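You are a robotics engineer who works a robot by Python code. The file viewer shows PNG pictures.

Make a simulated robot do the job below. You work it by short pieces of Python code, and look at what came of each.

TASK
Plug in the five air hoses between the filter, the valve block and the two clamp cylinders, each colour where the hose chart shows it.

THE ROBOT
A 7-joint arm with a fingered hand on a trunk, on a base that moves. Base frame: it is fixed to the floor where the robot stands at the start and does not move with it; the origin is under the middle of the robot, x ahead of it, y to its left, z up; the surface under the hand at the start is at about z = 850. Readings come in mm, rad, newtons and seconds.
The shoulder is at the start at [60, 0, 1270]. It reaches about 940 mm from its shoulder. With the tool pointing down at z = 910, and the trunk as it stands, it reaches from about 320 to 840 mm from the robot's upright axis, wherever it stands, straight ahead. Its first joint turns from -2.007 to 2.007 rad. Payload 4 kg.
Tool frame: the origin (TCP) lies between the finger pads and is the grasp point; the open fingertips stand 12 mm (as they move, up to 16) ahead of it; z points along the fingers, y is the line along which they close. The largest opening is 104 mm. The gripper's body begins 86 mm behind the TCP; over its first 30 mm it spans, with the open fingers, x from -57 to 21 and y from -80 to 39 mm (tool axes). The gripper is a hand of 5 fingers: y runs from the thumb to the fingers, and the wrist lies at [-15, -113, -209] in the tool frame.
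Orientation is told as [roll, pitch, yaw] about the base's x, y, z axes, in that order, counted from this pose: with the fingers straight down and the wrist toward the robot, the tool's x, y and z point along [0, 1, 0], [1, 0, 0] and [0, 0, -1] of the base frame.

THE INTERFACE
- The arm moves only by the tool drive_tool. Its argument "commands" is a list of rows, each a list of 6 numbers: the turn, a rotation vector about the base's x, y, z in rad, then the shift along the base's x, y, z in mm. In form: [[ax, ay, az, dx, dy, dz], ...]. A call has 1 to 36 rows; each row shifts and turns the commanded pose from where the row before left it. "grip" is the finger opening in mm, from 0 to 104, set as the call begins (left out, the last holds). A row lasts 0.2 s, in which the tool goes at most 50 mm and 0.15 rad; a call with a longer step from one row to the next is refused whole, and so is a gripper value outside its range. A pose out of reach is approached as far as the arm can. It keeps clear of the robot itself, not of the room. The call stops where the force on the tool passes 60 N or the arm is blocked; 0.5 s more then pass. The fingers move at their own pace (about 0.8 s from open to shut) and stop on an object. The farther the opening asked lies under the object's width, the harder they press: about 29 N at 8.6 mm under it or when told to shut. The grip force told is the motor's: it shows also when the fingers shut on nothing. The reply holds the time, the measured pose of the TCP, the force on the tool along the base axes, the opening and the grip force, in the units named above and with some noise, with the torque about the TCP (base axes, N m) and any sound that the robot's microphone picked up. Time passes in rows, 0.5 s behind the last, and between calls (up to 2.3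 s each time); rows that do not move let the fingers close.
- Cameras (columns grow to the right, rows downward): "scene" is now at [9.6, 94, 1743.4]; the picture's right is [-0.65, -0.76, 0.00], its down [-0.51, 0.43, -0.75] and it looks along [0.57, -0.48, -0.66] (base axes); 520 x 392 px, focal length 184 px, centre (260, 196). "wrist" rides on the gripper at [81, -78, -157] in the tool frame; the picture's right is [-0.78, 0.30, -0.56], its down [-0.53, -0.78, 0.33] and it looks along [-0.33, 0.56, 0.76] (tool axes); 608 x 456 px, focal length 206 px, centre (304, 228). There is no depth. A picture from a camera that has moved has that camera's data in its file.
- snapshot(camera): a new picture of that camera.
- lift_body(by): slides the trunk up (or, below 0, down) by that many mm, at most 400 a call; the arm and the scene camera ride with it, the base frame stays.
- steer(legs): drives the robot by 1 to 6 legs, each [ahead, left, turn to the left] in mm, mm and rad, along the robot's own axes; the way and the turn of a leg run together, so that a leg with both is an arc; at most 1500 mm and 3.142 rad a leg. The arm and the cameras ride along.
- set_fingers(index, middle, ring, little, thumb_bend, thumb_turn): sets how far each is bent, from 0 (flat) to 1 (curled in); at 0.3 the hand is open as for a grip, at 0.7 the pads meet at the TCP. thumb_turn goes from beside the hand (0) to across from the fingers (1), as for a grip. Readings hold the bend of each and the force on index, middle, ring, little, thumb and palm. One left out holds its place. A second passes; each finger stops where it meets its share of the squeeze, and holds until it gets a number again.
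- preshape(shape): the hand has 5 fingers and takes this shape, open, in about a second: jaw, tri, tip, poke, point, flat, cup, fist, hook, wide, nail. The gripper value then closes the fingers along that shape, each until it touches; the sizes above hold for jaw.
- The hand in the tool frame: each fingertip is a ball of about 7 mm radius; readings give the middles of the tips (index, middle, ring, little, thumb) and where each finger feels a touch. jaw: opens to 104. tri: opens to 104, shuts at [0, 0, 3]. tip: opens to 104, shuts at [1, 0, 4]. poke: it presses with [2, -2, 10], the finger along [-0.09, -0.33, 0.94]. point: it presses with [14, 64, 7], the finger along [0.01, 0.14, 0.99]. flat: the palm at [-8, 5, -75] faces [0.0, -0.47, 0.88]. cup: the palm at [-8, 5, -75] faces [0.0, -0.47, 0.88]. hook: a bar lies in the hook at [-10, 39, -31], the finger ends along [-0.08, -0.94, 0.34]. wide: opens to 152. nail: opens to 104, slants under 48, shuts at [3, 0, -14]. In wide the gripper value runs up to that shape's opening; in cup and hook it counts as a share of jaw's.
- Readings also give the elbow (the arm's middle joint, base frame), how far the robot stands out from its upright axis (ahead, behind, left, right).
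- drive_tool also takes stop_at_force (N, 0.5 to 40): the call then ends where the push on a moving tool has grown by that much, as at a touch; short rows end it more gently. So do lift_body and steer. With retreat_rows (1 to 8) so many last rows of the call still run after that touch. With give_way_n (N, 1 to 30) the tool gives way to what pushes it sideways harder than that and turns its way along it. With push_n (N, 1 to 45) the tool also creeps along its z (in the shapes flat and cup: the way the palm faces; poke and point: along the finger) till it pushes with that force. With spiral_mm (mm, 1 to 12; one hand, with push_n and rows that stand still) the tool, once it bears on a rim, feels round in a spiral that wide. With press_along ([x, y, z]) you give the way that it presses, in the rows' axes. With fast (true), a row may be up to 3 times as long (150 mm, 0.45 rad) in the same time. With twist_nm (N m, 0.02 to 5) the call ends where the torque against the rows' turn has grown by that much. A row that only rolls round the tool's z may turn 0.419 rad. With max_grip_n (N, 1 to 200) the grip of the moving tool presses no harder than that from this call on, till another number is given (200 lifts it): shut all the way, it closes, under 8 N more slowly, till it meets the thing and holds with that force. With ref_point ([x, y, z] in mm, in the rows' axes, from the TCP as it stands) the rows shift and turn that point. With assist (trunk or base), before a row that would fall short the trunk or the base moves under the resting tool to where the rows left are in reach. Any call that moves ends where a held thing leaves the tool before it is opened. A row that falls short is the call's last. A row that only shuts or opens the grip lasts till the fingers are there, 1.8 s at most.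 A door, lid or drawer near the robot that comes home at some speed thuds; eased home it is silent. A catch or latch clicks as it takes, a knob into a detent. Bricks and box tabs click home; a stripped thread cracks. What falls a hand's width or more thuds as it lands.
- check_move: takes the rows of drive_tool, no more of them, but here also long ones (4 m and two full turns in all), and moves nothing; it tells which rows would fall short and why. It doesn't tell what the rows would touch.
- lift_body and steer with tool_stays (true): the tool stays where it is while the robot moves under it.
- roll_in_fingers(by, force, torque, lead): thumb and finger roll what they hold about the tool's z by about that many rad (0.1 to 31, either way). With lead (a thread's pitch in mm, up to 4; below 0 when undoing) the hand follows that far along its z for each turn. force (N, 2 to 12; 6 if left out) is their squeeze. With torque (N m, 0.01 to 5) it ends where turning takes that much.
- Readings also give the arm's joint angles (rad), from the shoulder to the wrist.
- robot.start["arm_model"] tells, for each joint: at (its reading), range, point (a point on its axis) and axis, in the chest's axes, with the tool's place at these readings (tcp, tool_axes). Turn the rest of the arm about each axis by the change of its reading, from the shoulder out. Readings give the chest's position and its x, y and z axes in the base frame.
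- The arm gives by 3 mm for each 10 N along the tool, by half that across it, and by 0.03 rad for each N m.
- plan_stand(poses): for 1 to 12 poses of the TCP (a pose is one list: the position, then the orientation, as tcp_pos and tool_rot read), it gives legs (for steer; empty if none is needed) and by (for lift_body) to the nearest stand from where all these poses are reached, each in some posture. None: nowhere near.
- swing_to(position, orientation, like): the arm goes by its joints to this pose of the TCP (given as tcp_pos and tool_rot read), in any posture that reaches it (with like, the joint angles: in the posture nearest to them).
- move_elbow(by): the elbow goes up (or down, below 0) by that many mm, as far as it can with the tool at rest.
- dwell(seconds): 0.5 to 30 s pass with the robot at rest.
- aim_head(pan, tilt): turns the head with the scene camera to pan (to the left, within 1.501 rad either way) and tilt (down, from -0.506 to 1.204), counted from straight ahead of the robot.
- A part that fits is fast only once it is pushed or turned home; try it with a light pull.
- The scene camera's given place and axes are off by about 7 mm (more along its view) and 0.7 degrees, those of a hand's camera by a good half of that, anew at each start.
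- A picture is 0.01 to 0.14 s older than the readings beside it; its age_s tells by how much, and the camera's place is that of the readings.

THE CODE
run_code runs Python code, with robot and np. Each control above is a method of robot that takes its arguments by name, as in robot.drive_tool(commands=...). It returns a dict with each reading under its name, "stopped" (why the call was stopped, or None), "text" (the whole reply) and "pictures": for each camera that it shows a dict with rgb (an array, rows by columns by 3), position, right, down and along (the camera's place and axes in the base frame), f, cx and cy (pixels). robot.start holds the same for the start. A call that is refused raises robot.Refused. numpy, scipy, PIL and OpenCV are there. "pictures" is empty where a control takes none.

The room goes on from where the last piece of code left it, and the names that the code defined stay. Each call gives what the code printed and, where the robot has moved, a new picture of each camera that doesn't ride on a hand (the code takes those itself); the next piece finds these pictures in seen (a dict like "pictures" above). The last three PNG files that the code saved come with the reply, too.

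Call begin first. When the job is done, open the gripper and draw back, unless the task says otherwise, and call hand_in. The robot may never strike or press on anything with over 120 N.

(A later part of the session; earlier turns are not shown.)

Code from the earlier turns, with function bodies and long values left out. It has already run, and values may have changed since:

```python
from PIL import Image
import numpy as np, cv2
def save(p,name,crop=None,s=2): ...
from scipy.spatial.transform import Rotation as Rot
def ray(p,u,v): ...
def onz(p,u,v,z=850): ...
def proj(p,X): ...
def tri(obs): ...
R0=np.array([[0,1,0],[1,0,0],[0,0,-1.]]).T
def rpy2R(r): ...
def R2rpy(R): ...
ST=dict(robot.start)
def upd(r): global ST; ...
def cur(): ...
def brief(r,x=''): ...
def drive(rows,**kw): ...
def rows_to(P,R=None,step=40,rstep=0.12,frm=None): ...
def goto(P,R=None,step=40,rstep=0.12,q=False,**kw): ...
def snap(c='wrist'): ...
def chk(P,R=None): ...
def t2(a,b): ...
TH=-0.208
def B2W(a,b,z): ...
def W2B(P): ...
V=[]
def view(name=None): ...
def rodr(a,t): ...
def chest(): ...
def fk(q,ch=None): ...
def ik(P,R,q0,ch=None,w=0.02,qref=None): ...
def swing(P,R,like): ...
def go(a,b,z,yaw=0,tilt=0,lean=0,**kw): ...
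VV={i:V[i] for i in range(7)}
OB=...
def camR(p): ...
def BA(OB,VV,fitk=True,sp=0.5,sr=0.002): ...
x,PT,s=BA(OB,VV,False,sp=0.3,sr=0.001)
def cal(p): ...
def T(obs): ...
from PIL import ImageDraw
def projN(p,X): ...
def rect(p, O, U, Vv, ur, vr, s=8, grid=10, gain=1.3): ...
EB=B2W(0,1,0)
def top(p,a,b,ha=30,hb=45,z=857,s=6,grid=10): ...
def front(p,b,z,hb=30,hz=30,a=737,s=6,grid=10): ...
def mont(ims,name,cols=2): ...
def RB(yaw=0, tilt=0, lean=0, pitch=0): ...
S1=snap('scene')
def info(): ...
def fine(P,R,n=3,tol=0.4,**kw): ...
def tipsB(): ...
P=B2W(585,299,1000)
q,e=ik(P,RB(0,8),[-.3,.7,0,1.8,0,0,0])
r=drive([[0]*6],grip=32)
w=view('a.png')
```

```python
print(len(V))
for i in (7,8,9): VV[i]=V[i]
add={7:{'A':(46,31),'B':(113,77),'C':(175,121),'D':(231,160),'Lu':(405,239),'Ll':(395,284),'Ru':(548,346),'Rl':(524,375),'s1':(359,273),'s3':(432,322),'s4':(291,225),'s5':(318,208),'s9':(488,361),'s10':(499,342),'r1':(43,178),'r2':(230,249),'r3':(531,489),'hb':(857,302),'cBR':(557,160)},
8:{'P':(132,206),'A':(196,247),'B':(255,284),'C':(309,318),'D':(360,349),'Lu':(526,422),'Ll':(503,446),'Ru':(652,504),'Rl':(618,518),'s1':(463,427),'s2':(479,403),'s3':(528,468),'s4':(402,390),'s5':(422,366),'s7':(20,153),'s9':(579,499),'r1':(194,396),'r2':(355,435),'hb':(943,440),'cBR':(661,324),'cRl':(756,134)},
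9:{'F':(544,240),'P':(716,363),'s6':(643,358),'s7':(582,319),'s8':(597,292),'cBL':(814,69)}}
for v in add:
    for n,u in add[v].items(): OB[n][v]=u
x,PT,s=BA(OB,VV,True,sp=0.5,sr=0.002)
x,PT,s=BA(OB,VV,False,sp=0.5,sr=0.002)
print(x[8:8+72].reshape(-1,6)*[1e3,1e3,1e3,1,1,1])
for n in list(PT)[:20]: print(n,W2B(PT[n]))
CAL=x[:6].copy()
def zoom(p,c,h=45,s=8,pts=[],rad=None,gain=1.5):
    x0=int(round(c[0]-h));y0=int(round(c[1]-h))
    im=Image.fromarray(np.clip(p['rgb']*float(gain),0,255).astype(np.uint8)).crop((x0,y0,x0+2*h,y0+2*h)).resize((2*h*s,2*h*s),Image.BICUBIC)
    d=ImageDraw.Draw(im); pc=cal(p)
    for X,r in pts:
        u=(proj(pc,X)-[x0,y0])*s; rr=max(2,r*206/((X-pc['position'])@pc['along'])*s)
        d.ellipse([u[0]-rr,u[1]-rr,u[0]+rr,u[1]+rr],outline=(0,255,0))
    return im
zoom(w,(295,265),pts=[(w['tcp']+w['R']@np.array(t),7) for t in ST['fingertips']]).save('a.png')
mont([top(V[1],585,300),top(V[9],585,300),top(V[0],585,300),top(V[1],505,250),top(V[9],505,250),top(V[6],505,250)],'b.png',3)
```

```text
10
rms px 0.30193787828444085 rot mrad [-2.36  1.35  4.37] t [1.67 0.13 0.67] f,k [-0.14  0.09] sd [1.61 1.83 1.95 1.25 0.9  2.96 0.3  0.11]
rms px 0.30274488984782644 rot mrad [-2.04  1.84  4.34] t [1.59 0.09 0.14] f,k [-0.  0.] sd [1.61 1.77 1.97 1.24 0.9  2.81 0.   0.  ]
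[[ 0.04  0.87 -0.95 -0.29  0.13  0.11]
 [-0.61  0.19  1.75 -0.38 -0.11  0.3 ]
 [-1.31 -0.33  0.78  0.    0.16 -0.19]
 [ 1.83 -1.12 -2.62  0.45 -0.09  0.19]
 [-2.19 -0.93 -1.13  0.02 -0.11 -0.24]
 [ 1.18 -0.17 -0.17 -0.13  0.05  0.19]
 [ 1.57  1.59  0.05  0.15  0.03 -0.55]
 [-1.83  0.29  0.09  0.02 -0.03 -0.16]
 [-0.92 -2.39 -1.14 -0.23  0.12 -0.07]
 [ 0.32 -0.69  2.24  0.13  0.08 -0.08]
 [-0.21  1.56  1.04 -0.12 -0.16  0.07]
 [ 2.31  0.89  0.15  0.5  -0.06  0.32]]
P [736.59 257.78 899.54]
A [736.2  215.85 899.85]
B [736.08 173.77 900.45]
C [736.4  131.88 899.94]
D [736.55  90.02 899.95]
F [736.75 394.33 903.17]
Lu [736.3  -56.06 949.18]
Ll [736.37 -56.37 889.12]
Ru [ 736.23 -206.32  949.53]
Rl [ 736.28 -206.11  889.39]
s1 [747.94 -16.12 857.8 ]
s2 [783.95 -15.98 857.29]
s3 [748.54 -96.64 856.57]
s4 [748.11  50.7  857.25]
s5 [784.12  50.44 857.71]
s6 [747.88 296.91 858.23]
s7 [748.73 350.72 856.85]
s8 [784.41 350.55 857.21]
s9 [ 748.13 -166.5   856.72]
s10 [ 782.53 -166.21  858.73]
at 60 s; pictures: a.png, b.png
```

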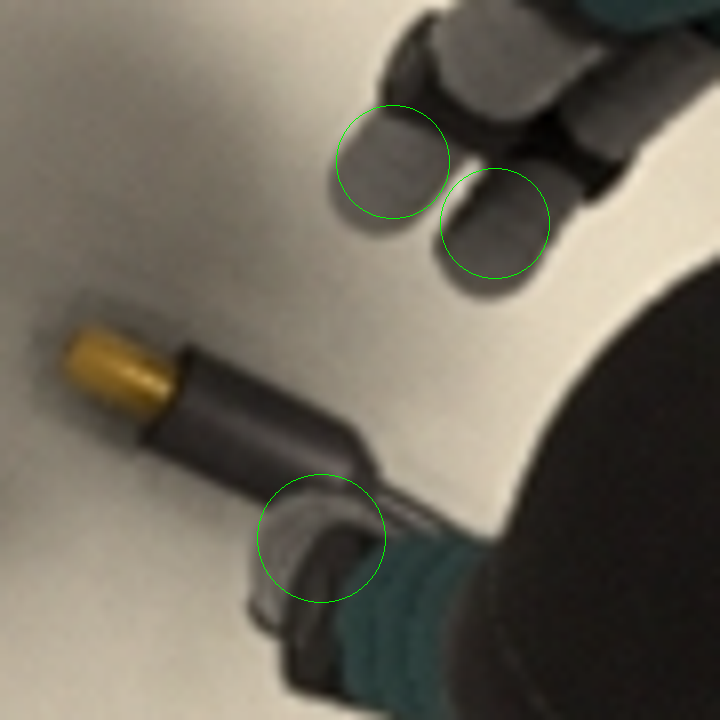

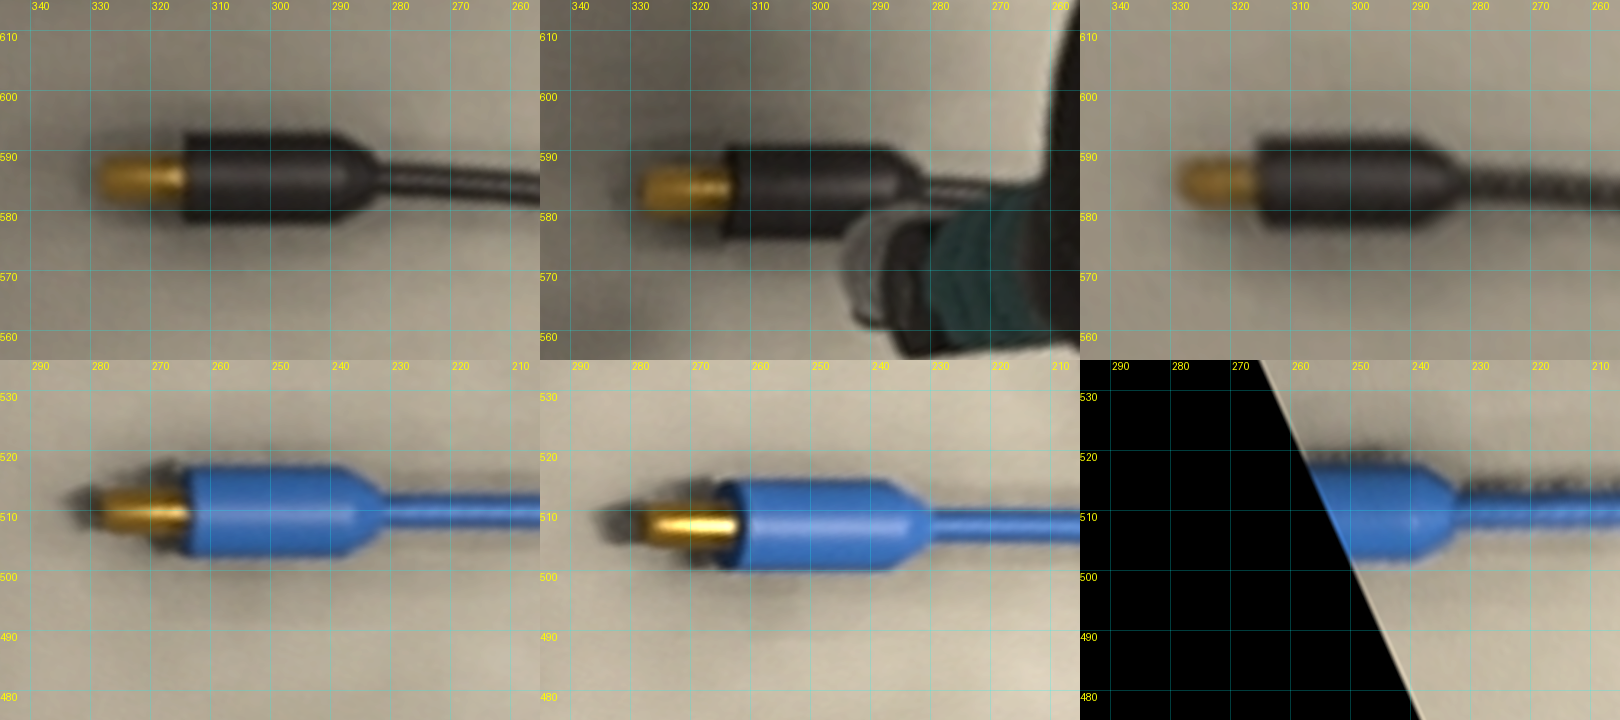

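```python
G=B2W(583.3,299.3,872); goto(G,RB(0,8),q=True); fine(G,RB(0,8))
r=drive([[0,0,0,0,0,-1]]*16,stop_at_force=3); brief(r); print(r['text'][:300]); print(tipsB())
w=view(); zoom(w,(295,265),pts=[(w['tcp']+w['R']@np.array(t),7) for t in ST['fingertips']]).save('a.png'); brief(ST)
```

```text
t 65.5 p [633.6 171.4 863.2] rot [0.137, 0.002, -0.206] F [-0.3, 0.5, 0.0] T [-0.02, -0.03, 0.01] w 30.9 gf 0.0 ff [0.0, 0.9, 0.1, 0.1, 0.0, 0.0] STOP:stopped in row 12: the force on the tool changed by as much as was asked; the commanded pose now lies on the row's line, as far along as the tool got 
t: 65.5
tcp_pos: [633.6, 171.4, 863.2]
tool_rot: [0.137, 0.002, -0.206]
force: [-0.3, 0.5, 0.0]
ft_torque: [-0.02, -0.03, 0.01]
width: 30.9
grip_force: 0.0
shape: tri
bend: [0.58, 0.58, 0.95, 0.96, 0.58, 1.0]
finger forces: [0.0, 0.9, 0.1, 0.1, 0.0, 0.0]
fingertips: [[7.4, 22.2, 4.1], [-9.0, 22.9, 4
[[606.73 306.48 860.1 ]
 [607.45 290.25 857.76]
 [577.52 265.5  913.88]
 [576.65 253.16 919.95]
 [560.54 298.88 859.77]]
 t 66.3 p [633.2 171.4 863.7] rot [0.137, 0.0, -0.206] F [0.0, -0.8, 1.3] T [-0.01, -0.03, -0.03] w 30.7 gf 0.1 ff [0.0, 2.3, 0.0, 0.0, 0.0, 0.0]
at 66 s; pictures: scene, a.png
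```

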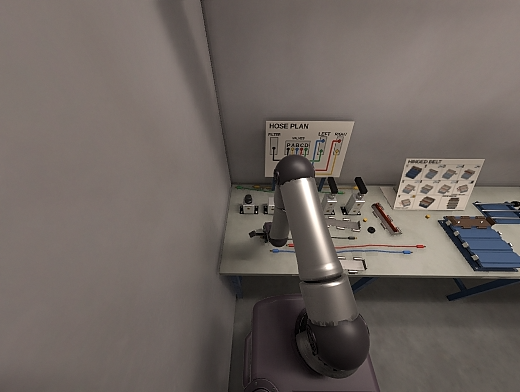

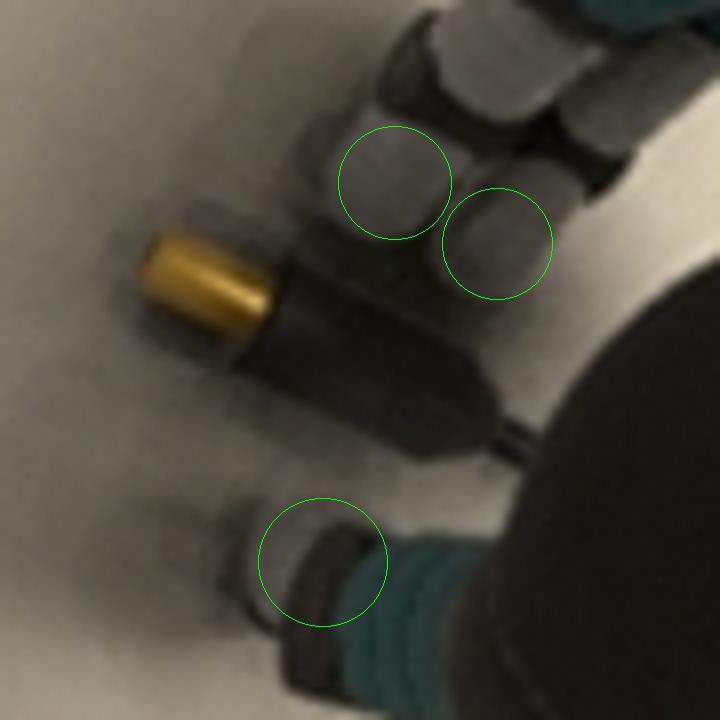

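```python
for p in V:
    print(p['R'].T@(p['position']-p['tcp']), Rot.from_matrix((V[0]['R'].T@camR(V[0])).T@p['R'].T@camR(p)).as_rotvec()*1000)
for i in range(5):
    r=upd(robot.dwell(seconds=0.5)); p=snap(); R=rpy2R(r['tool_rot']); print(W2B(r['tcp_pos']),r['tool_rot'],W2B(p['position']),R.T@(p['position']-r['tcp_pos']), W2B(fk(r['joint angles'])[0]))
```

```text
[  80.12  -79.23 -155.36] [ 0. -0.  0.]
[  80.46  -76.68 -157.53] [-0.73 -0.34 -2.4 ]
[  80.96  -77.71 -157.63] [-2.15  0.46 -1.56]
[  80.67  -78.47 -157.08] [-3.25  4.05  1.45]
[  80.73  -76.87 -158.98] [-1.52 -0.18  0.48]
[  81.55  -77.71 -158.33] [-0.04  0.84  0.83]
[  80.08  -77.58 -157.88] [-1.49 -1.03  0.01]
[  80.95  -80.06 -157.98] [ 0.81  2.51 -0.95]
[  81.23  -77.77 -158.1 ] [-0.41  1.4  -0.82]
[  80.3   -80.52 -156.95] [-2.14  2.02 -0.79]
[  81.36  -78.45 -157.36] [-0.96  0.2  -1.96]
[583.86 296.46 864.3 ] [0.137, 0.0, -0.206] [ 505.18  357.43 1030.5 ] [  83.25  -78.56 -156.3 ] [583.67 298.04 863.68]
[583.86 296.46 864.3 ] [0.137, 0.0, -0.206] [ 505.3   357.35 1030.4 ] [  83.16  -78.45 -156.21] [583.26 297.99 863.55]
[583.98 296.38 864.2 ] [0.137, 0.0, -0.206] [ 505.3   357.35 1030.4 ] [  83.25  -78.56 -156.3 ] [583.31 297.85 863.56]
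[583.98 296.38 864.2 ] [0.137, 0.0, -0.206] [ 505.3   357.35 1030.4 ] [  83.25  -78.56 -156.3 ] [583.31 297.85 863.56]
[583.89 296.36 864.2 ] [0.137, 0.002, -0.206] [ 505.3   357.35 1030.4 ] [  83.25  -78.8  -156.14] [583.31 297.85 863.56]
at 69 s; pictures: scene
```

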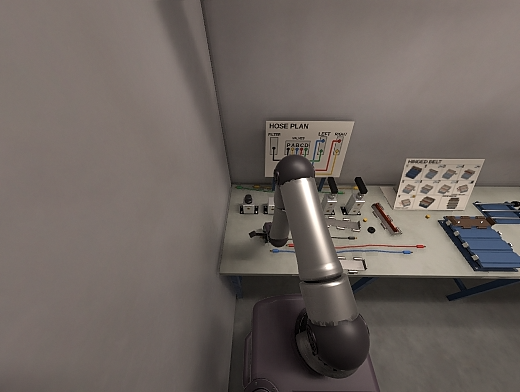

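```python
CAMT=np.array([81,-78,-157.])
RC0=np.mean([p['R'].T@camR(p) for p in V],0); u_,_,v_=np.linalg.svd(RC0); RC0=u_@v_
def campose(p):
    R=camR(p)@RC0.T; u_,_,v_=np.linalg.svd(R); R=u_@v_; return p['position']-R@CAMT,R
D=[];acc=np.zeros(3)
drive([[0,0,0,0,0,30]]+[[0]*6]*2)
rng=np.random.default_rng(0)
for i in range(12):
    tg=rng.uniform(-6,6,3); d=tg-acc; acc=tg
    r=drive([[0,0,0,*d]]+[[0]*6]*2); p=snap()
    f=fk(r['joint angles'])
    D.append(np.r_[np.array(r['tcp_pos'])-acc,campose(p)[0]-acc,f[0]-acc,np.array(r['chest position']),np.array(r['tool_rot'])*1000,R2rpy(campose(p)[1])*1000,R2rpy(f[1])*1000])
drive([[0,0,0,*(-acc)]]+[[0]*6])
D=np.array(D); print(D.mean(0).reshape(-1,3)); print(D.std(0).reshape(-1,3)); print((D-D.mean(0))[:,:12].round(1))
```

```text
[[ 632.58  171.26  892.68]
 [ 632.47  171.39  893.57]
 [ 631.9   171.19  892.38]
 [ 124.24  145.53 1270.85]
 [ 139.      1.33 -206.  ]
 [ 137.14    2.47 -205.68]
 [ 136.9     2.32 -206.2 ]]
[[0.47 0.98 0.65]
 [0.69 0.9  0.47]
 [0.6  0.6  0.54]
 [0.11 0.09 0.05]
 [0.   0.47 0.  ]
 [0.99 0.95 0.84]
 [0.59 1.12 1.05]]
[[ 0.5 -0.3 -1.   0.  -1.  -0.4  0.2  0.1 -0.2  0.1 -0.  -0. ]
 [ 1.1 -0.   0.6  0.1  0.5  0.   0.   0.4  0.4 -0.2  0.2 -0. ]
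 [ 0.  -0.6  0.5  0.3 -1.3  0.8  1.2 -0.3  1.4  0.2 -0.   0.1]
 [-0.1 -1.4 -0.6 -0.7  0.2 -0.6  0.7  0.5  0.2  0.2  0.1  0.1]
 [ 0.3  0.5  0.3  0.4 -0.2 -0.1 -0.4 -0.2  0.1 -0.1 -0.2 -0. ]
 [-0.3 -0.9 -0.3 -0.9 -0.7 -0.5 -0.6 -1.5 -0.6 -0.  -0.   0.1]
 [-0.2  0.3  0.2 -0.1  1.2 -0.7  0.2  1.1 -0.   0.1 -0.   0.1]
 [ 0.  -1.1 -0.4  1.2 -1.1  0.2  0.   0.2 -0.3  0.1 -0.  -0. ]
 [-0.8  0.1  0.9 -0.9 -0.6  0.7 -0.7  0.1  0.2 -0.  -0.  -0. ]
 [-0.5  0.  -0.1 -0.9  1.2  0.3 -0.6 -0.6 -0.5  0.1  0.1  0.1]
 [ 0.2  2.4 -1.   1.   0.8  0.1 -0.7  0.1 -0.8 -0.   0.1  0.1]
 [-0.3  1.   1.   0.5  1.   0.2  0.7  0.1  0.1 -0.   0.1 -0. ]]
at 79 s; pictures: scene
```

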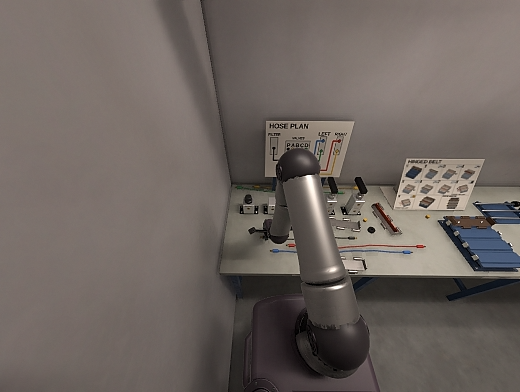

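```python
def meas():
    p=snap(); pc,Rc=campose(p); pt,Rt=cur()
    R=Rot.from_matrix([Rc,Rt]).mean().as_matrix()
    return (pc+pt)/2,R,p
EST=list(meas()[:2])
def sync(full=False,k=0.35):
    global EST
    p,R,pic=meas(); d=p-EST[0]; rv=Rot.from_matrix(R@EST[1].T).as_rotvec()
    if full or np.linalg.norm(d)>4 or np.linalg.norm(rv)>0.03: EST=[p,R]
    else: EST=[EST[0]+k*d,Rot.from_rotvec(k*rv).as_matrix()@EST[1]]
    return pic
def rel(rows,nosync=False,**kw):
    global EST
    r=drive(rows,**kw)
    for row in rows: EST=[EST[0]+np.array(row[3:]),Rot.from_rotvec(row[:3]).as_matrix()@EST[1]]
    odd=bool(r['stopped']) or 'push_n' in kw or 'give_way_n' in kw
    if odd or not nosync: sync(odd)
    return r
def rep(r,x=''):
    snd=[l for l in r['text'].split('\n') if any(w in l.lower() for w in('sound','click','thud','heard','micro','short'))]
    print(x,'B',W2B(r['tcp_pos']).round(1),'F_B',W2B(r['force']).round(1),'w',r['width'],'gf',r['grip_force'],'ff',r['finger forces'],('STOP: '+r['stopped'][:150]) if r['stopped'] else '',snd if snd else '')
def mv(P,R=None,step=30,rstep=0.1,q=False,**kw):
    rows=rows_to(P,R,step,rstep,frm=EST)+[[0]*6]
    for i in range(0,len(rows),36):
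        r=rel(rows[i:i+36],nosync=i+36<len(rows),**kw)
        if r['stopped']: break
    if not q or r['stopped']: rep(r)
    if r['stopped'] and 'stop_at_force' not in kw: raise RuntimeError('stopped')
    return r
def go(a,b,z,yaw=0,tilt=0,lean=0,pitch=0,**kw): return mv(B2W(a,b,z),RB(yaw,tilt,lean,pitch),**kw)
def view(name=None):
    drive([[0]*6]); p=sync(k=0.25); P,R=EST
    p['tcp']=P.copy(); p['R']=R.copy(); p['position']=P+R@CAMT; p['right'],p['down'],p['along']=(R@RC0).T; p['tips']=np.array(ST['fingertips']); V.append(p)
    if name: save(p,name)
    return p
def hz(p,extra=[],h=45,s=8): return zoom(p,(295,265),h,s,pts=[(p['tcp']+p['R']@t,7) for t in p['tips'][[0,1,4]]]+extra)
go(583.3,299.3,880,0,8); go(583.3,299.3,863.8,0,8,step=5)
w1=view()
r=rel([[0]*6]*3,grip=0); rep(r); print(r['fingertips'])
w2=view()
r=rel([[0,0,0,0,0,5]]*6+[[0]*6]); rep(r); print(r['fingertips'])
w3=view()
mont([hz(w1,s=6),hz(w2,s=6),hz(w3,s=6),top(w1,585,300)],'a.png')
```

```text
B [585.1 298.7 879.9] F_B [-0.7  0.9 -0.4] w 31.3 gf 0.0 ff [0.1, 0.1, 0.1, 0.0, 0.0, 0.0]  
 B [584.1 298.8 863.4] F_B [-0.3 -0.1  0.2] w 31.3 gf 0.0 ff [0.1, 0.1, 0.0, 0.0, 0.0, 0.0]  
 B [584.1 298.2 863.6] F_B [ 0.2 -1.2  1.3] w 7.1 gf 29.0 ff [15.5, 13.1, 0.0, 0.1, 27.8, 0.0]  
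[[6.6, 10.0, 4.7], [-13.3, 9.5, 1.4], [-25.5, -6.5, -63.4], [-36.3, -7.1, -67.9], [-0.8, -13.8, 3.1]]
 B [583.8 300.1 893.8] F_B [-0.6 -0.7 -1.1] w 5.8 gf 28.6 ff [11.9, 12.5, 0.0, 0.1, 25.8, 0.0]  
[[5.8, 8.8, 3.1], [-8.1, 10.8, 2.6], [-25.0, -4.5, -66.2], [-36.7, -6.3, -71.2], [-4.5, -13.0, 2.2]]
at 86 s; pictures: scene, a.png
```

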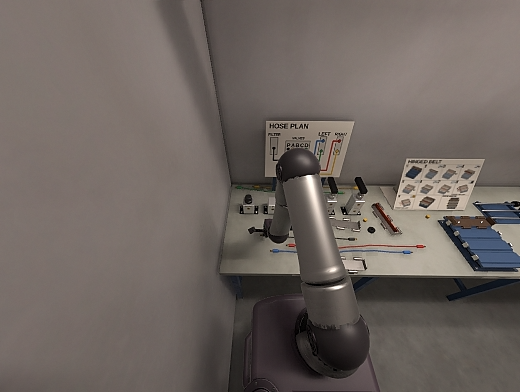

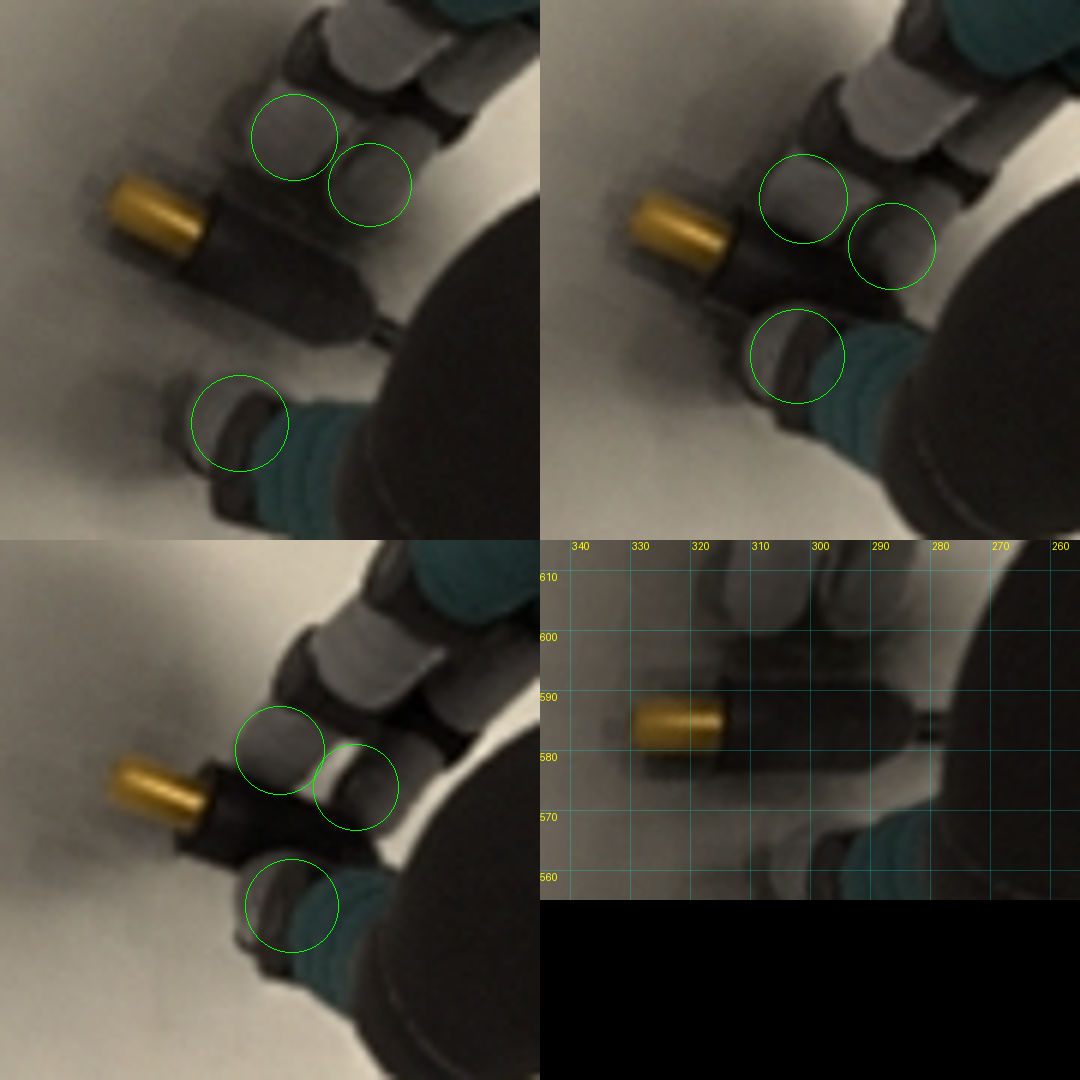

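```python
ims=[hz(w3,s=6)]
for i in range(3):
    r=upd(robot.dwell(seconds=1.0)); rep(r); print(r['fingertips'],r['bend']); ims.append(hz(view(),s=6))
mont(ims,'a.png')
save(V[-1],'b.png')
```

```text
B [583.8 300.1 894.2] F_B [ 0.6 -0.1 -0.5] w 0.0 gf 29.0 ff [0.0, 0.1, 0.1, 0.0, 0.0, 0.0]  
[[8.0, 2.6, 2.4], [-8.6, 1.5, 0.9], [-25.0, -4.5, -66.2], [-36.7, -6.3, -71.2], [-0.6, 3.0, -1.0]] [0.71, 0.72, 1.0, 1.0, 0.74, 1.0]
 B [583.7 300.1 894.2] F_B [0.  0.3 0.7] w 0.0 gf 29.1 ff [0.0, 0.1, 0.0, 0.0, 0.0, 0.0]  
[[8.0, 2.6, 2.4], [-8.6, 1.5, 0.9], [-25.0, -4.5, -66.2], [-36.7, -6.3, -71.2], [-0.6, 3.0, -1.0]] [0.71, 0.72, 1.0, 1.0, 0.74, 1.0]
 B [583.7 300.1 894.2] F_B [-0.8 -0.3  0.1] w 0.0 gf 28.6 ff [0.0, 0.0, 0.0, 0.0, 0.0, 0.0]  
[[8.0, 2.6, 2.4], [-8.6, 1.5, 0.9], [-25.0, -4.5, -66.2], [-36.7, -6.3, -71.2], [-0.6, 3.0, -1.0]] [0.71, 0.72, 1.0, 1.0, 0.74, 1.0]
at 92 s; pictures: scene, a.png, b.png
```

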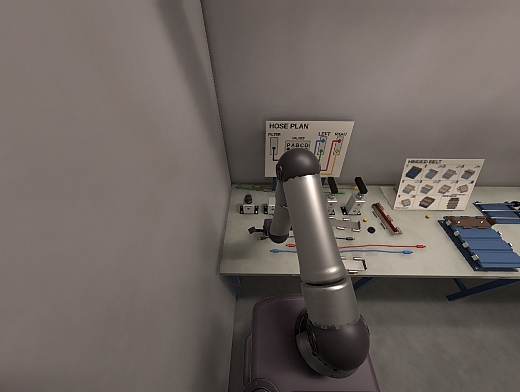

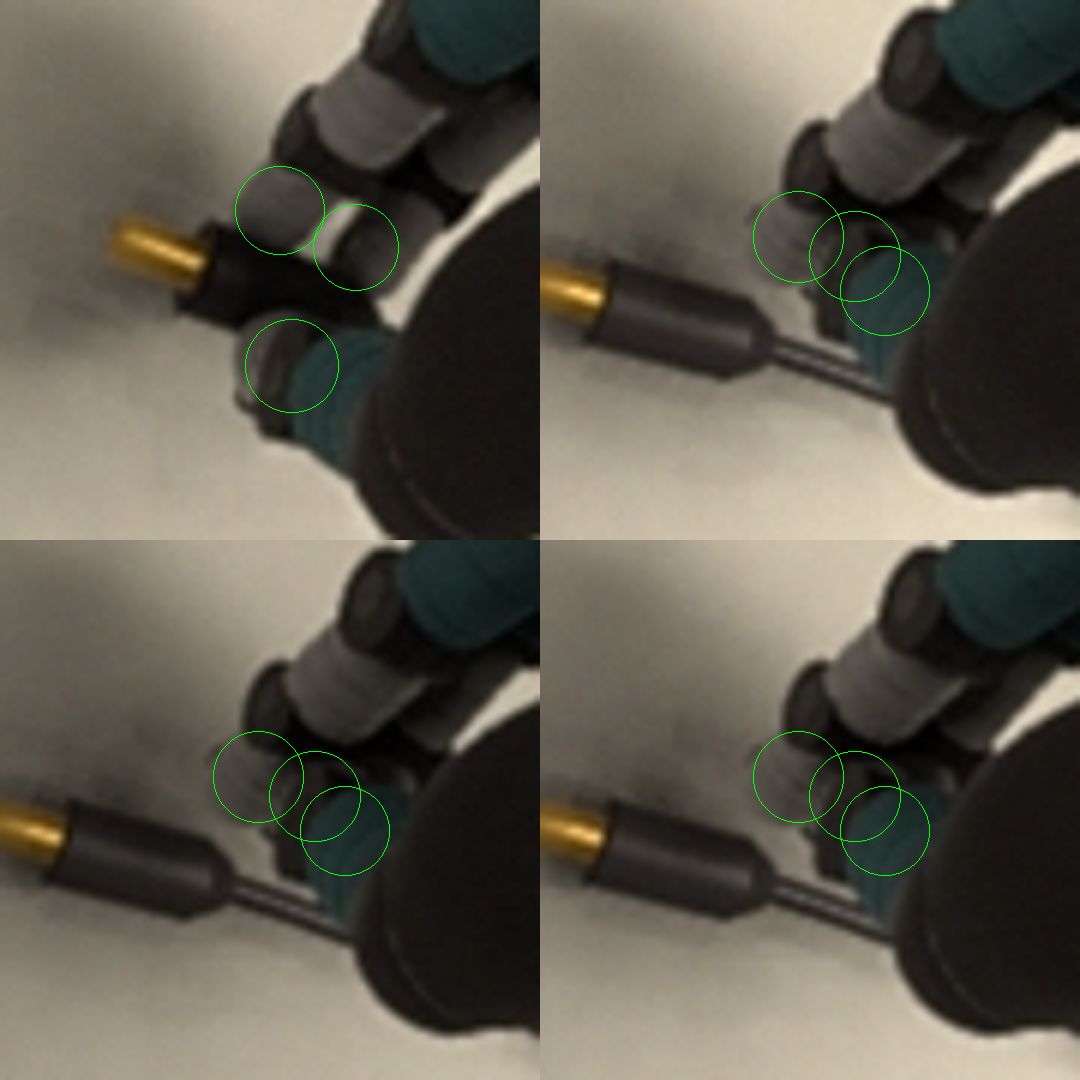

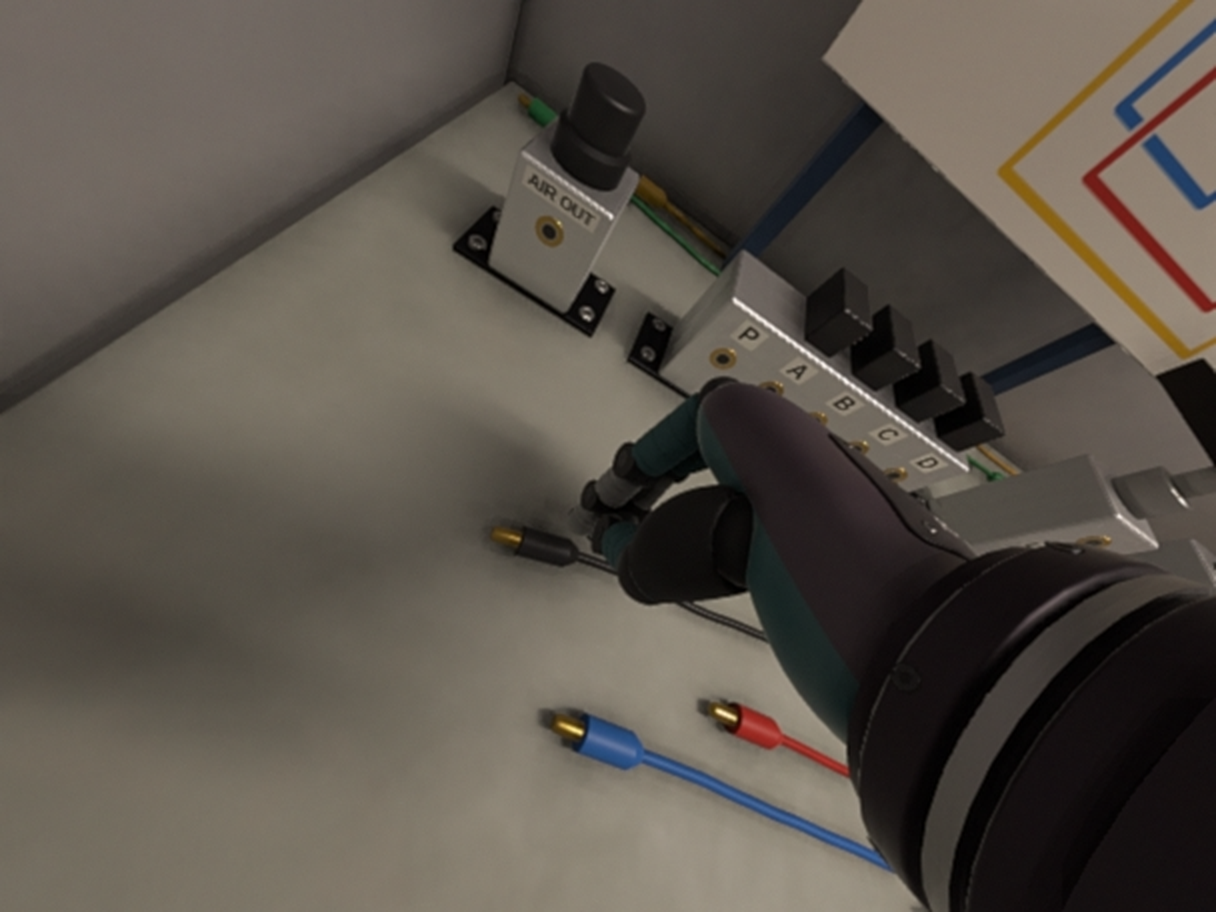

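```python
r=rel([[0]*6]*2,grip=32)
go(585,305,900,0,0)
w=view(); top(w,585,310,s=10,grid=5).save('a.png')
```

```text
B [584.3 304.3 900. ] F_B [-0.4  0.5  0.7] w 32.4 gf 0.1 ff [0.0, 0.0, 0.0, 0.1, 0.1, 0.0]
at 95 s; pictures: scene, a.png
```

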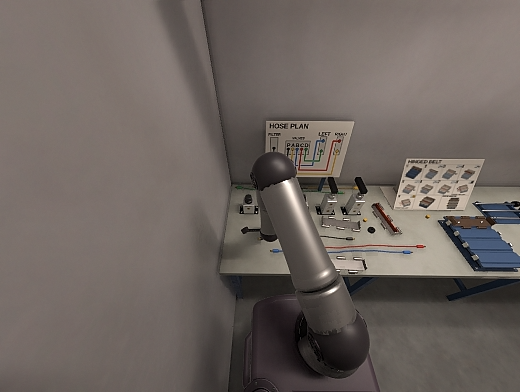

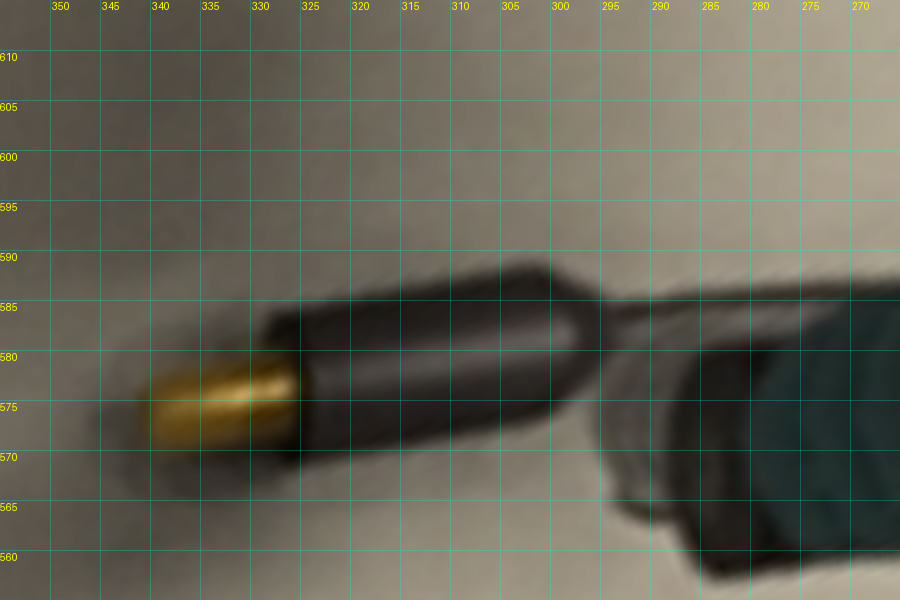

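```python
go(578.6,313.7,875,10,0); go(578.6,313.7,866,10,0,step=5)
r=rel([[0,0,0,0,0,-1]]*8,stop_at_force=4); rep(r); print(tipsB()[[0,1,4]])
w1=view()
r=rel([[0]*6]*6,grip=0,max_grip_n=8,push_n=3); rep(r); print(r['text']); print(tipsB()[[0,1,4]])
w2=view()
mont([hz(w1,s=6),hz(w2,s=6)],'a.png')
```

```text
B [579.1 313.9 875.2] F_B [-0.1  0.4  0.4] w 32.4 gf 0.0 ff [0.1, 0.0, 0.1, 0.0, 0.0, 0.0]  
 B [578.6 312.3 865.9] F_B [ 0.3 -0.   0.3] w 32.4 gf 0.1 ff [0.1, 0.0, 0.0, 0.0, 0.1, 0.0]  
 B [579.2 313.2 862.6] F_B [-0.4 -0.1  1. ] w 32.0 gf 0.1 ff [0.1, 0.0, 0.0, 0.0, 1.5, 0.1] STOP: stopped in row 7: the force on the tool changed by as much as was asked; the commanded pose now lies on the row's line, as far along as the tool got 
[[599.51 325.96 858.89]
 [602.77 309.16 858.55]
 [555.43 309.27 858.98]]
 B [580.8 314.5 862. ] F_B [-0.2  0.1  1.8] w 12.0 gf 7.6 ff [5.3, 3.8, 0.0, 0.1, 7.9, 0.0]  
t: 101.0
tcp_pos: [633.2, 187.8, 862.0]
tool_rot: [-0.005, -0.001, -0.034]
force: [-0.2, 0.1, 1.8]
mean force: [0.65, 0.33, 3.04]
ft_torque: [0.0, -0.04, 0.0]
width: 12.0
grip_force: 7.6
shape: tri
bend: [0.68, 0.68, 1.0, 1.0, 0.63, 1.0]
finger forces: [5.3, 3.8, 0.0, 0.1, 7.9, 0.0]
fingertips: [[9.2, 10.6, 4.2], [-9.4, 10.6, 3.6], [-25.0, -7.0, -62.8], [-36.9, -6.8, -67.4], [0.5, -15.8, 2.8]]
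touch: [[7.6, 7.0, 5.5], [-9.0, 4.6, 3.1], -, -, [-0.1, -10.3, 4.3]]
joint angles: [-0.375, 1.129, -0.042, 1.951, 0.154, -0.585, 0.04]
elbow: [491.5, 187.6, 1421.7]
joints allow a turn about the tool's z of: [0.698, -0.873]
trunk travel left (down, up): [-852.0, 138.0]
robot x, y, heading: [117.9, 147.7, -0.207]
stands out: [543.0, 276.0, 276.0, 276.0]
chest position: [124.1, 145.8, 1270.9]
chest axes: [[0.979, -0.2037, -0.0015], [0.2037, 0.979, -0.0012], [0.0017, 0.0009, 1.0]]
head pan, tilt: [0.0, 0.852]
[[589.63 325.39 857.76]
 [592.84 307.07 858.46]
 [565.13 312.25 859.18]]
at 101 s; pictures: scene, a.png
```

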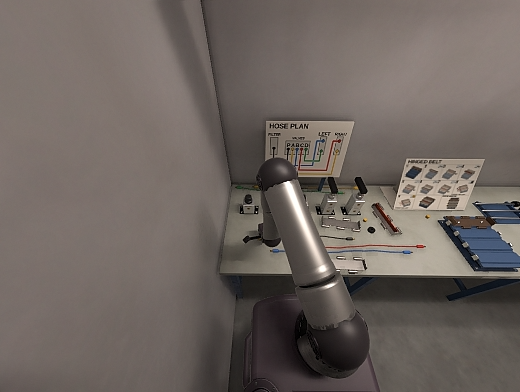

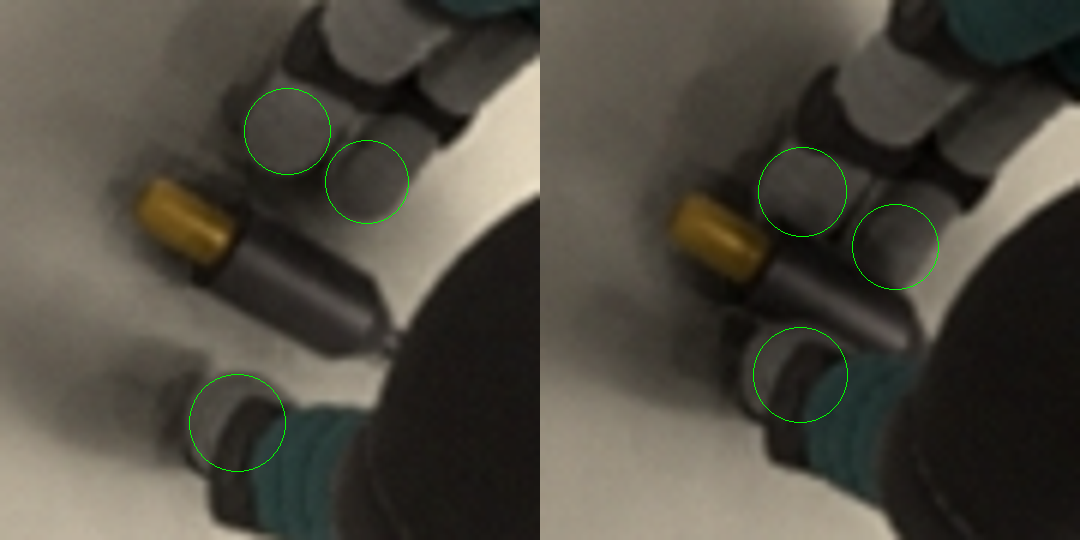

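```python
def gr(r): print(r['t'],'w',r['width'],'gf',r['grip_force'],'ff',[r['finger forces'][i] for i in (0,1,4)],'tips',[r['fingertips'][i] for i in (0,1,4)],'touch',r.get('touch'))
r=rel([[0,0,0,0,0,5]]*2+[[0]*6]); gr(r); ims=[hz(view(),s=6)]
for i in range(2): gr(upd(robot.dwell(seconds=2.5)))
ims.append(hz(view(),s=6))
r=rel([[0]*6]*3,grip=0,max_grip_n=14); gr(r); ims.append(hz(view(),s=6))
for i in range(2): gr(upd(robot.dwell(seconds=2.5)))
ims.append(hz(view(),s=6))
mont(ims,'a.png')
```

```text
102.3 w 12.0 gf 7.7 ff [3.7, 4.3, 8.0] tips [[9.2, 10.6, 4.2], [-7.4, 10.7, 3.7], [-0.2, -16.5, 2.6]] touch [[9.5, 4.8, 2.7], [-7.9, 5.1, 3.9], None, None, [0.2, -10.8, 3.1]]
105.0 w 12.1 gf 8.2 ff [2.8, 4.4, 7.2] tips [[9.2, 10.6, 4.2], [-7.8, 9.5, 3.1], [-0.2, -16.5, 2.6]] touch [[9.3, 4.7, 3.9], [-9.1, 4.8, 4.4], None, None, [-0.6, -11.0, 2.8]]
107.5 w 12.1 gf 7.9 ff [2.8, 4.4, 7.2] tips [[9.2, 10.6, 4.2], [-7.8, 9.5, 3.1], [-0.2, -16.5, 2.6]] touch [[9.7, 4.7, 3.6], [-8.5, 5.3, 4.3], None, None, [-0.4, -11.5, 3.7]]
108.8 w 9.6 gf 13.5 ff [5.8, 7.0, 12.7] tips [[9.2, 10.6, 4.2], [-8.8, 10.2, 4.3], [-0.8, -16.6, 3.4]] touch [[8.9, 5.2, 4.6], [-9.2, 5.2, 4.1], None, None, [-0.3, -11.5, 2.5]]
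111.7 w 10.0 gf 13.7 ff [5.7, 7.1, 12.9] tips [[7.3, 9.6, 3.9], [-8.8, 10.2, 4.3], [-0.8, -16.6, 3.4]] touch [[8.1, 5.3, 5.0], [-8.7, 5.0, 4.5], None, None, [-1.2, -10.4, 2.8]]
114.2 w 10.0 gf 14.1 ff [5.8, 7.2, 12.9] tips [[7.3, 9.6, 3.9], [-8.8, 10.2, 4.3], [-0.8, -16.6, 3.4]] touch [[9.3, 4.9, 3.5], [-8.7, 5.4, 4.3], None, None, [-0.9, -11.2, 3.0]]
at 115 s; pictures: scene, a.png
```

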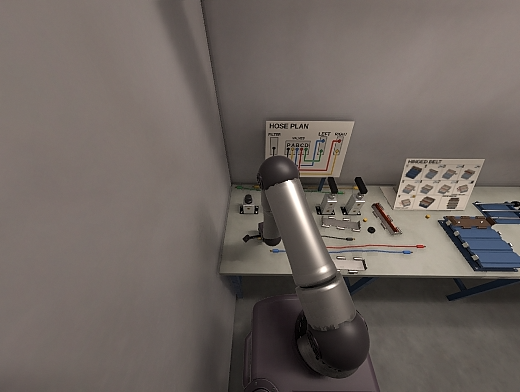

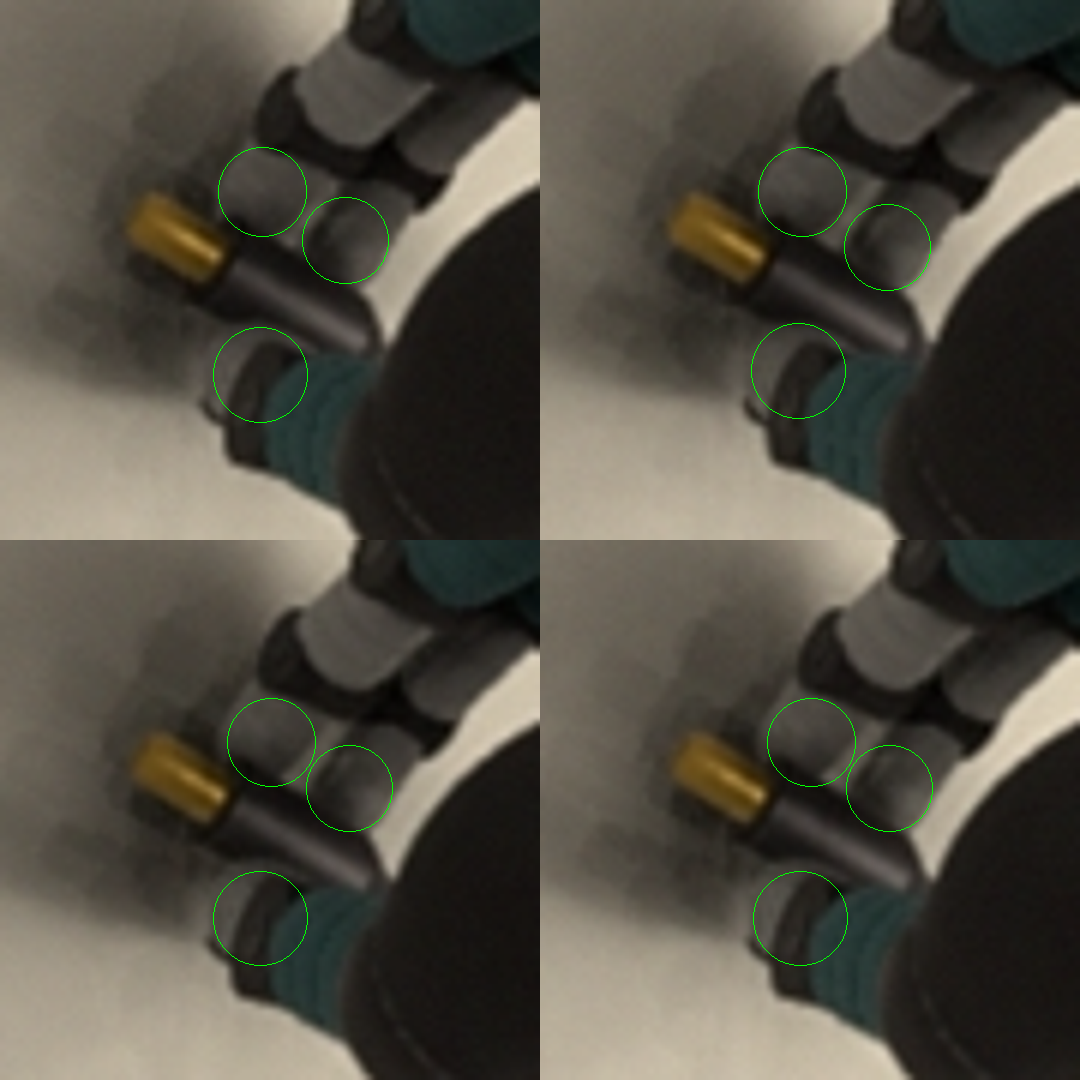

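```python
def touches(n=6):
    A=[]
    for i in range(n):
        r=drive([[0]*6]); t=r.get('touch')
        if t and all(t[k] is not None for k in (0,1,4)): A.append([t[0],t[1],t[4]])
    return np.mean(A,0) if A else None
def toolray(p,u,v):
    o,d=ray(cal(p),u,v); return p['R'].T@(o-p['tcp']),p['R'].T@d
def stem(p,box=(262,243,300,280)):
    x0,y0,x1,y1=box; im=cv2.resize(p['rgb'][y0:y1,x0:x1],None,fx=4,fy=4,interpolation=cv2.INTER_CUBIC).astype(float)
    s=im.sum(2)+1e-6; m=((im[...,0]-im[...,2])/s>0.2)&((im[...,1]-im[...,2])/s>0.12)&(s>90)
    n,lab,st,ce=cv2.connectedComponentsWithStats(m.astype(np.uint8))
    if n<2: return None
    k=1+np.argmax(st[1:,4]); return (ce[k]+0.5)/4+[x0,y0],st[k,4]/16
def plugpts(F,d):
    d=d/np.linalg.norm(d); e1=np.cross(d,[0,0,1.]) if abs(d[2])<.9 else np.cross(d,[1.,0,0]); e1/=np.linalg.norm(e1); e2=np.cross(d,e1); t=np.linspace(0,2*np.pi,25)
    return [F+d*x+r*(np.cos(t)[:,None]*e1+np.sin(t)[:,None]*e2) for x,r in((0,8),(-26,8),(0,4),(12,4),(14,2))]
def hz2(p,F,d,s=8,h=35,c=(290,266),rings=[]):
    im=zoom(p,c,h,s); dr=ImageDraw.Draw(im); pc=cal(p)
    for C in plugpts(F,d): dr.line([tuple(u) for u in (projN(pc,p['tcp']+C@p['R'].T)-[c[0]-h,c[1]-h])*s],fill=(0,255,0))
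    for C in rings: dr.line([tuple(u) for u in (projN(pc,C)-[c[0]-h,c[1]-h])*s],fill=(255,0,255))
    return im
def plugpose(show=True):
    t=touches(); p=view(); c,area=stem(p); o,d=toolray(p,*c)
    mid=((t[0]+t[1])/2+t[2])/2
    ax=t[0]-t[1]; ax/=np.linalg.norm(ax)
    # closest point of the ray to the x-parallel line through mid
    A=np.array([d,-np.array([1.,0,0])]).T; l=np.linalg.lstsq(A,mid-o,rcond=None)[0]; X=o+l[0]*d
    print('touch',t.round(1).tolist(),'mid',mid,'ax',ax,'stem centre',X,'area',area,'off',X-mid)
    return mid,X,p
mid,X,p=plugpose()
hz2(p,np.array([X[0]-7,mid[1],mid[2]]),np.array([1.,0,0])).save('a.png')
go(600,330,920,0,0,-10,step=15); info()
go(630,370,920,-45,0,-25,step=15); info(); view('b.png')
```

```text
touch [[8.3, 5.2, 4.1], [-8.8, 5.0, 4.3], [-1.1, -11.0, 2.8]] mid [-0.68 -2.93  3.49] ax [ 1.    0.01 -0.01] stem centre [19.56 -3.9   3.93] area 142.4375 off [20.24 -0.97  0.44]
 B [600.3 331.  920.2] F_B [-0.5 -0.  -0.5] w 9.3 gf 14.0 ff [4.7, 7.6, 0.0, 0.0, 12.5, 0.0]  
  B [600.29 331.   920.2 ] q [-0.53  0.96 -0.19  1.85  0.41 -0.1   0.05] elbow [ 395.  314. 1474.] wrist [ 524.  315. 1144.]
 B [629.3 371.2 921.6] F_B [-0.5  0.3  0.2] w 9.3 gf 13.7 ff [4.6, 7.8, 0.1, 0.0, 12.3, 0.1]  
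  B [629.32 371.16 921.6 ] q [-0.85  1.18 -0.65  1.5   0.7   0.62  0.78] elbow [ 363.  411. 1405.] wrist [ 609.  371. 1159.]
at 121 s; pictures: scene, a.png, b.png
```

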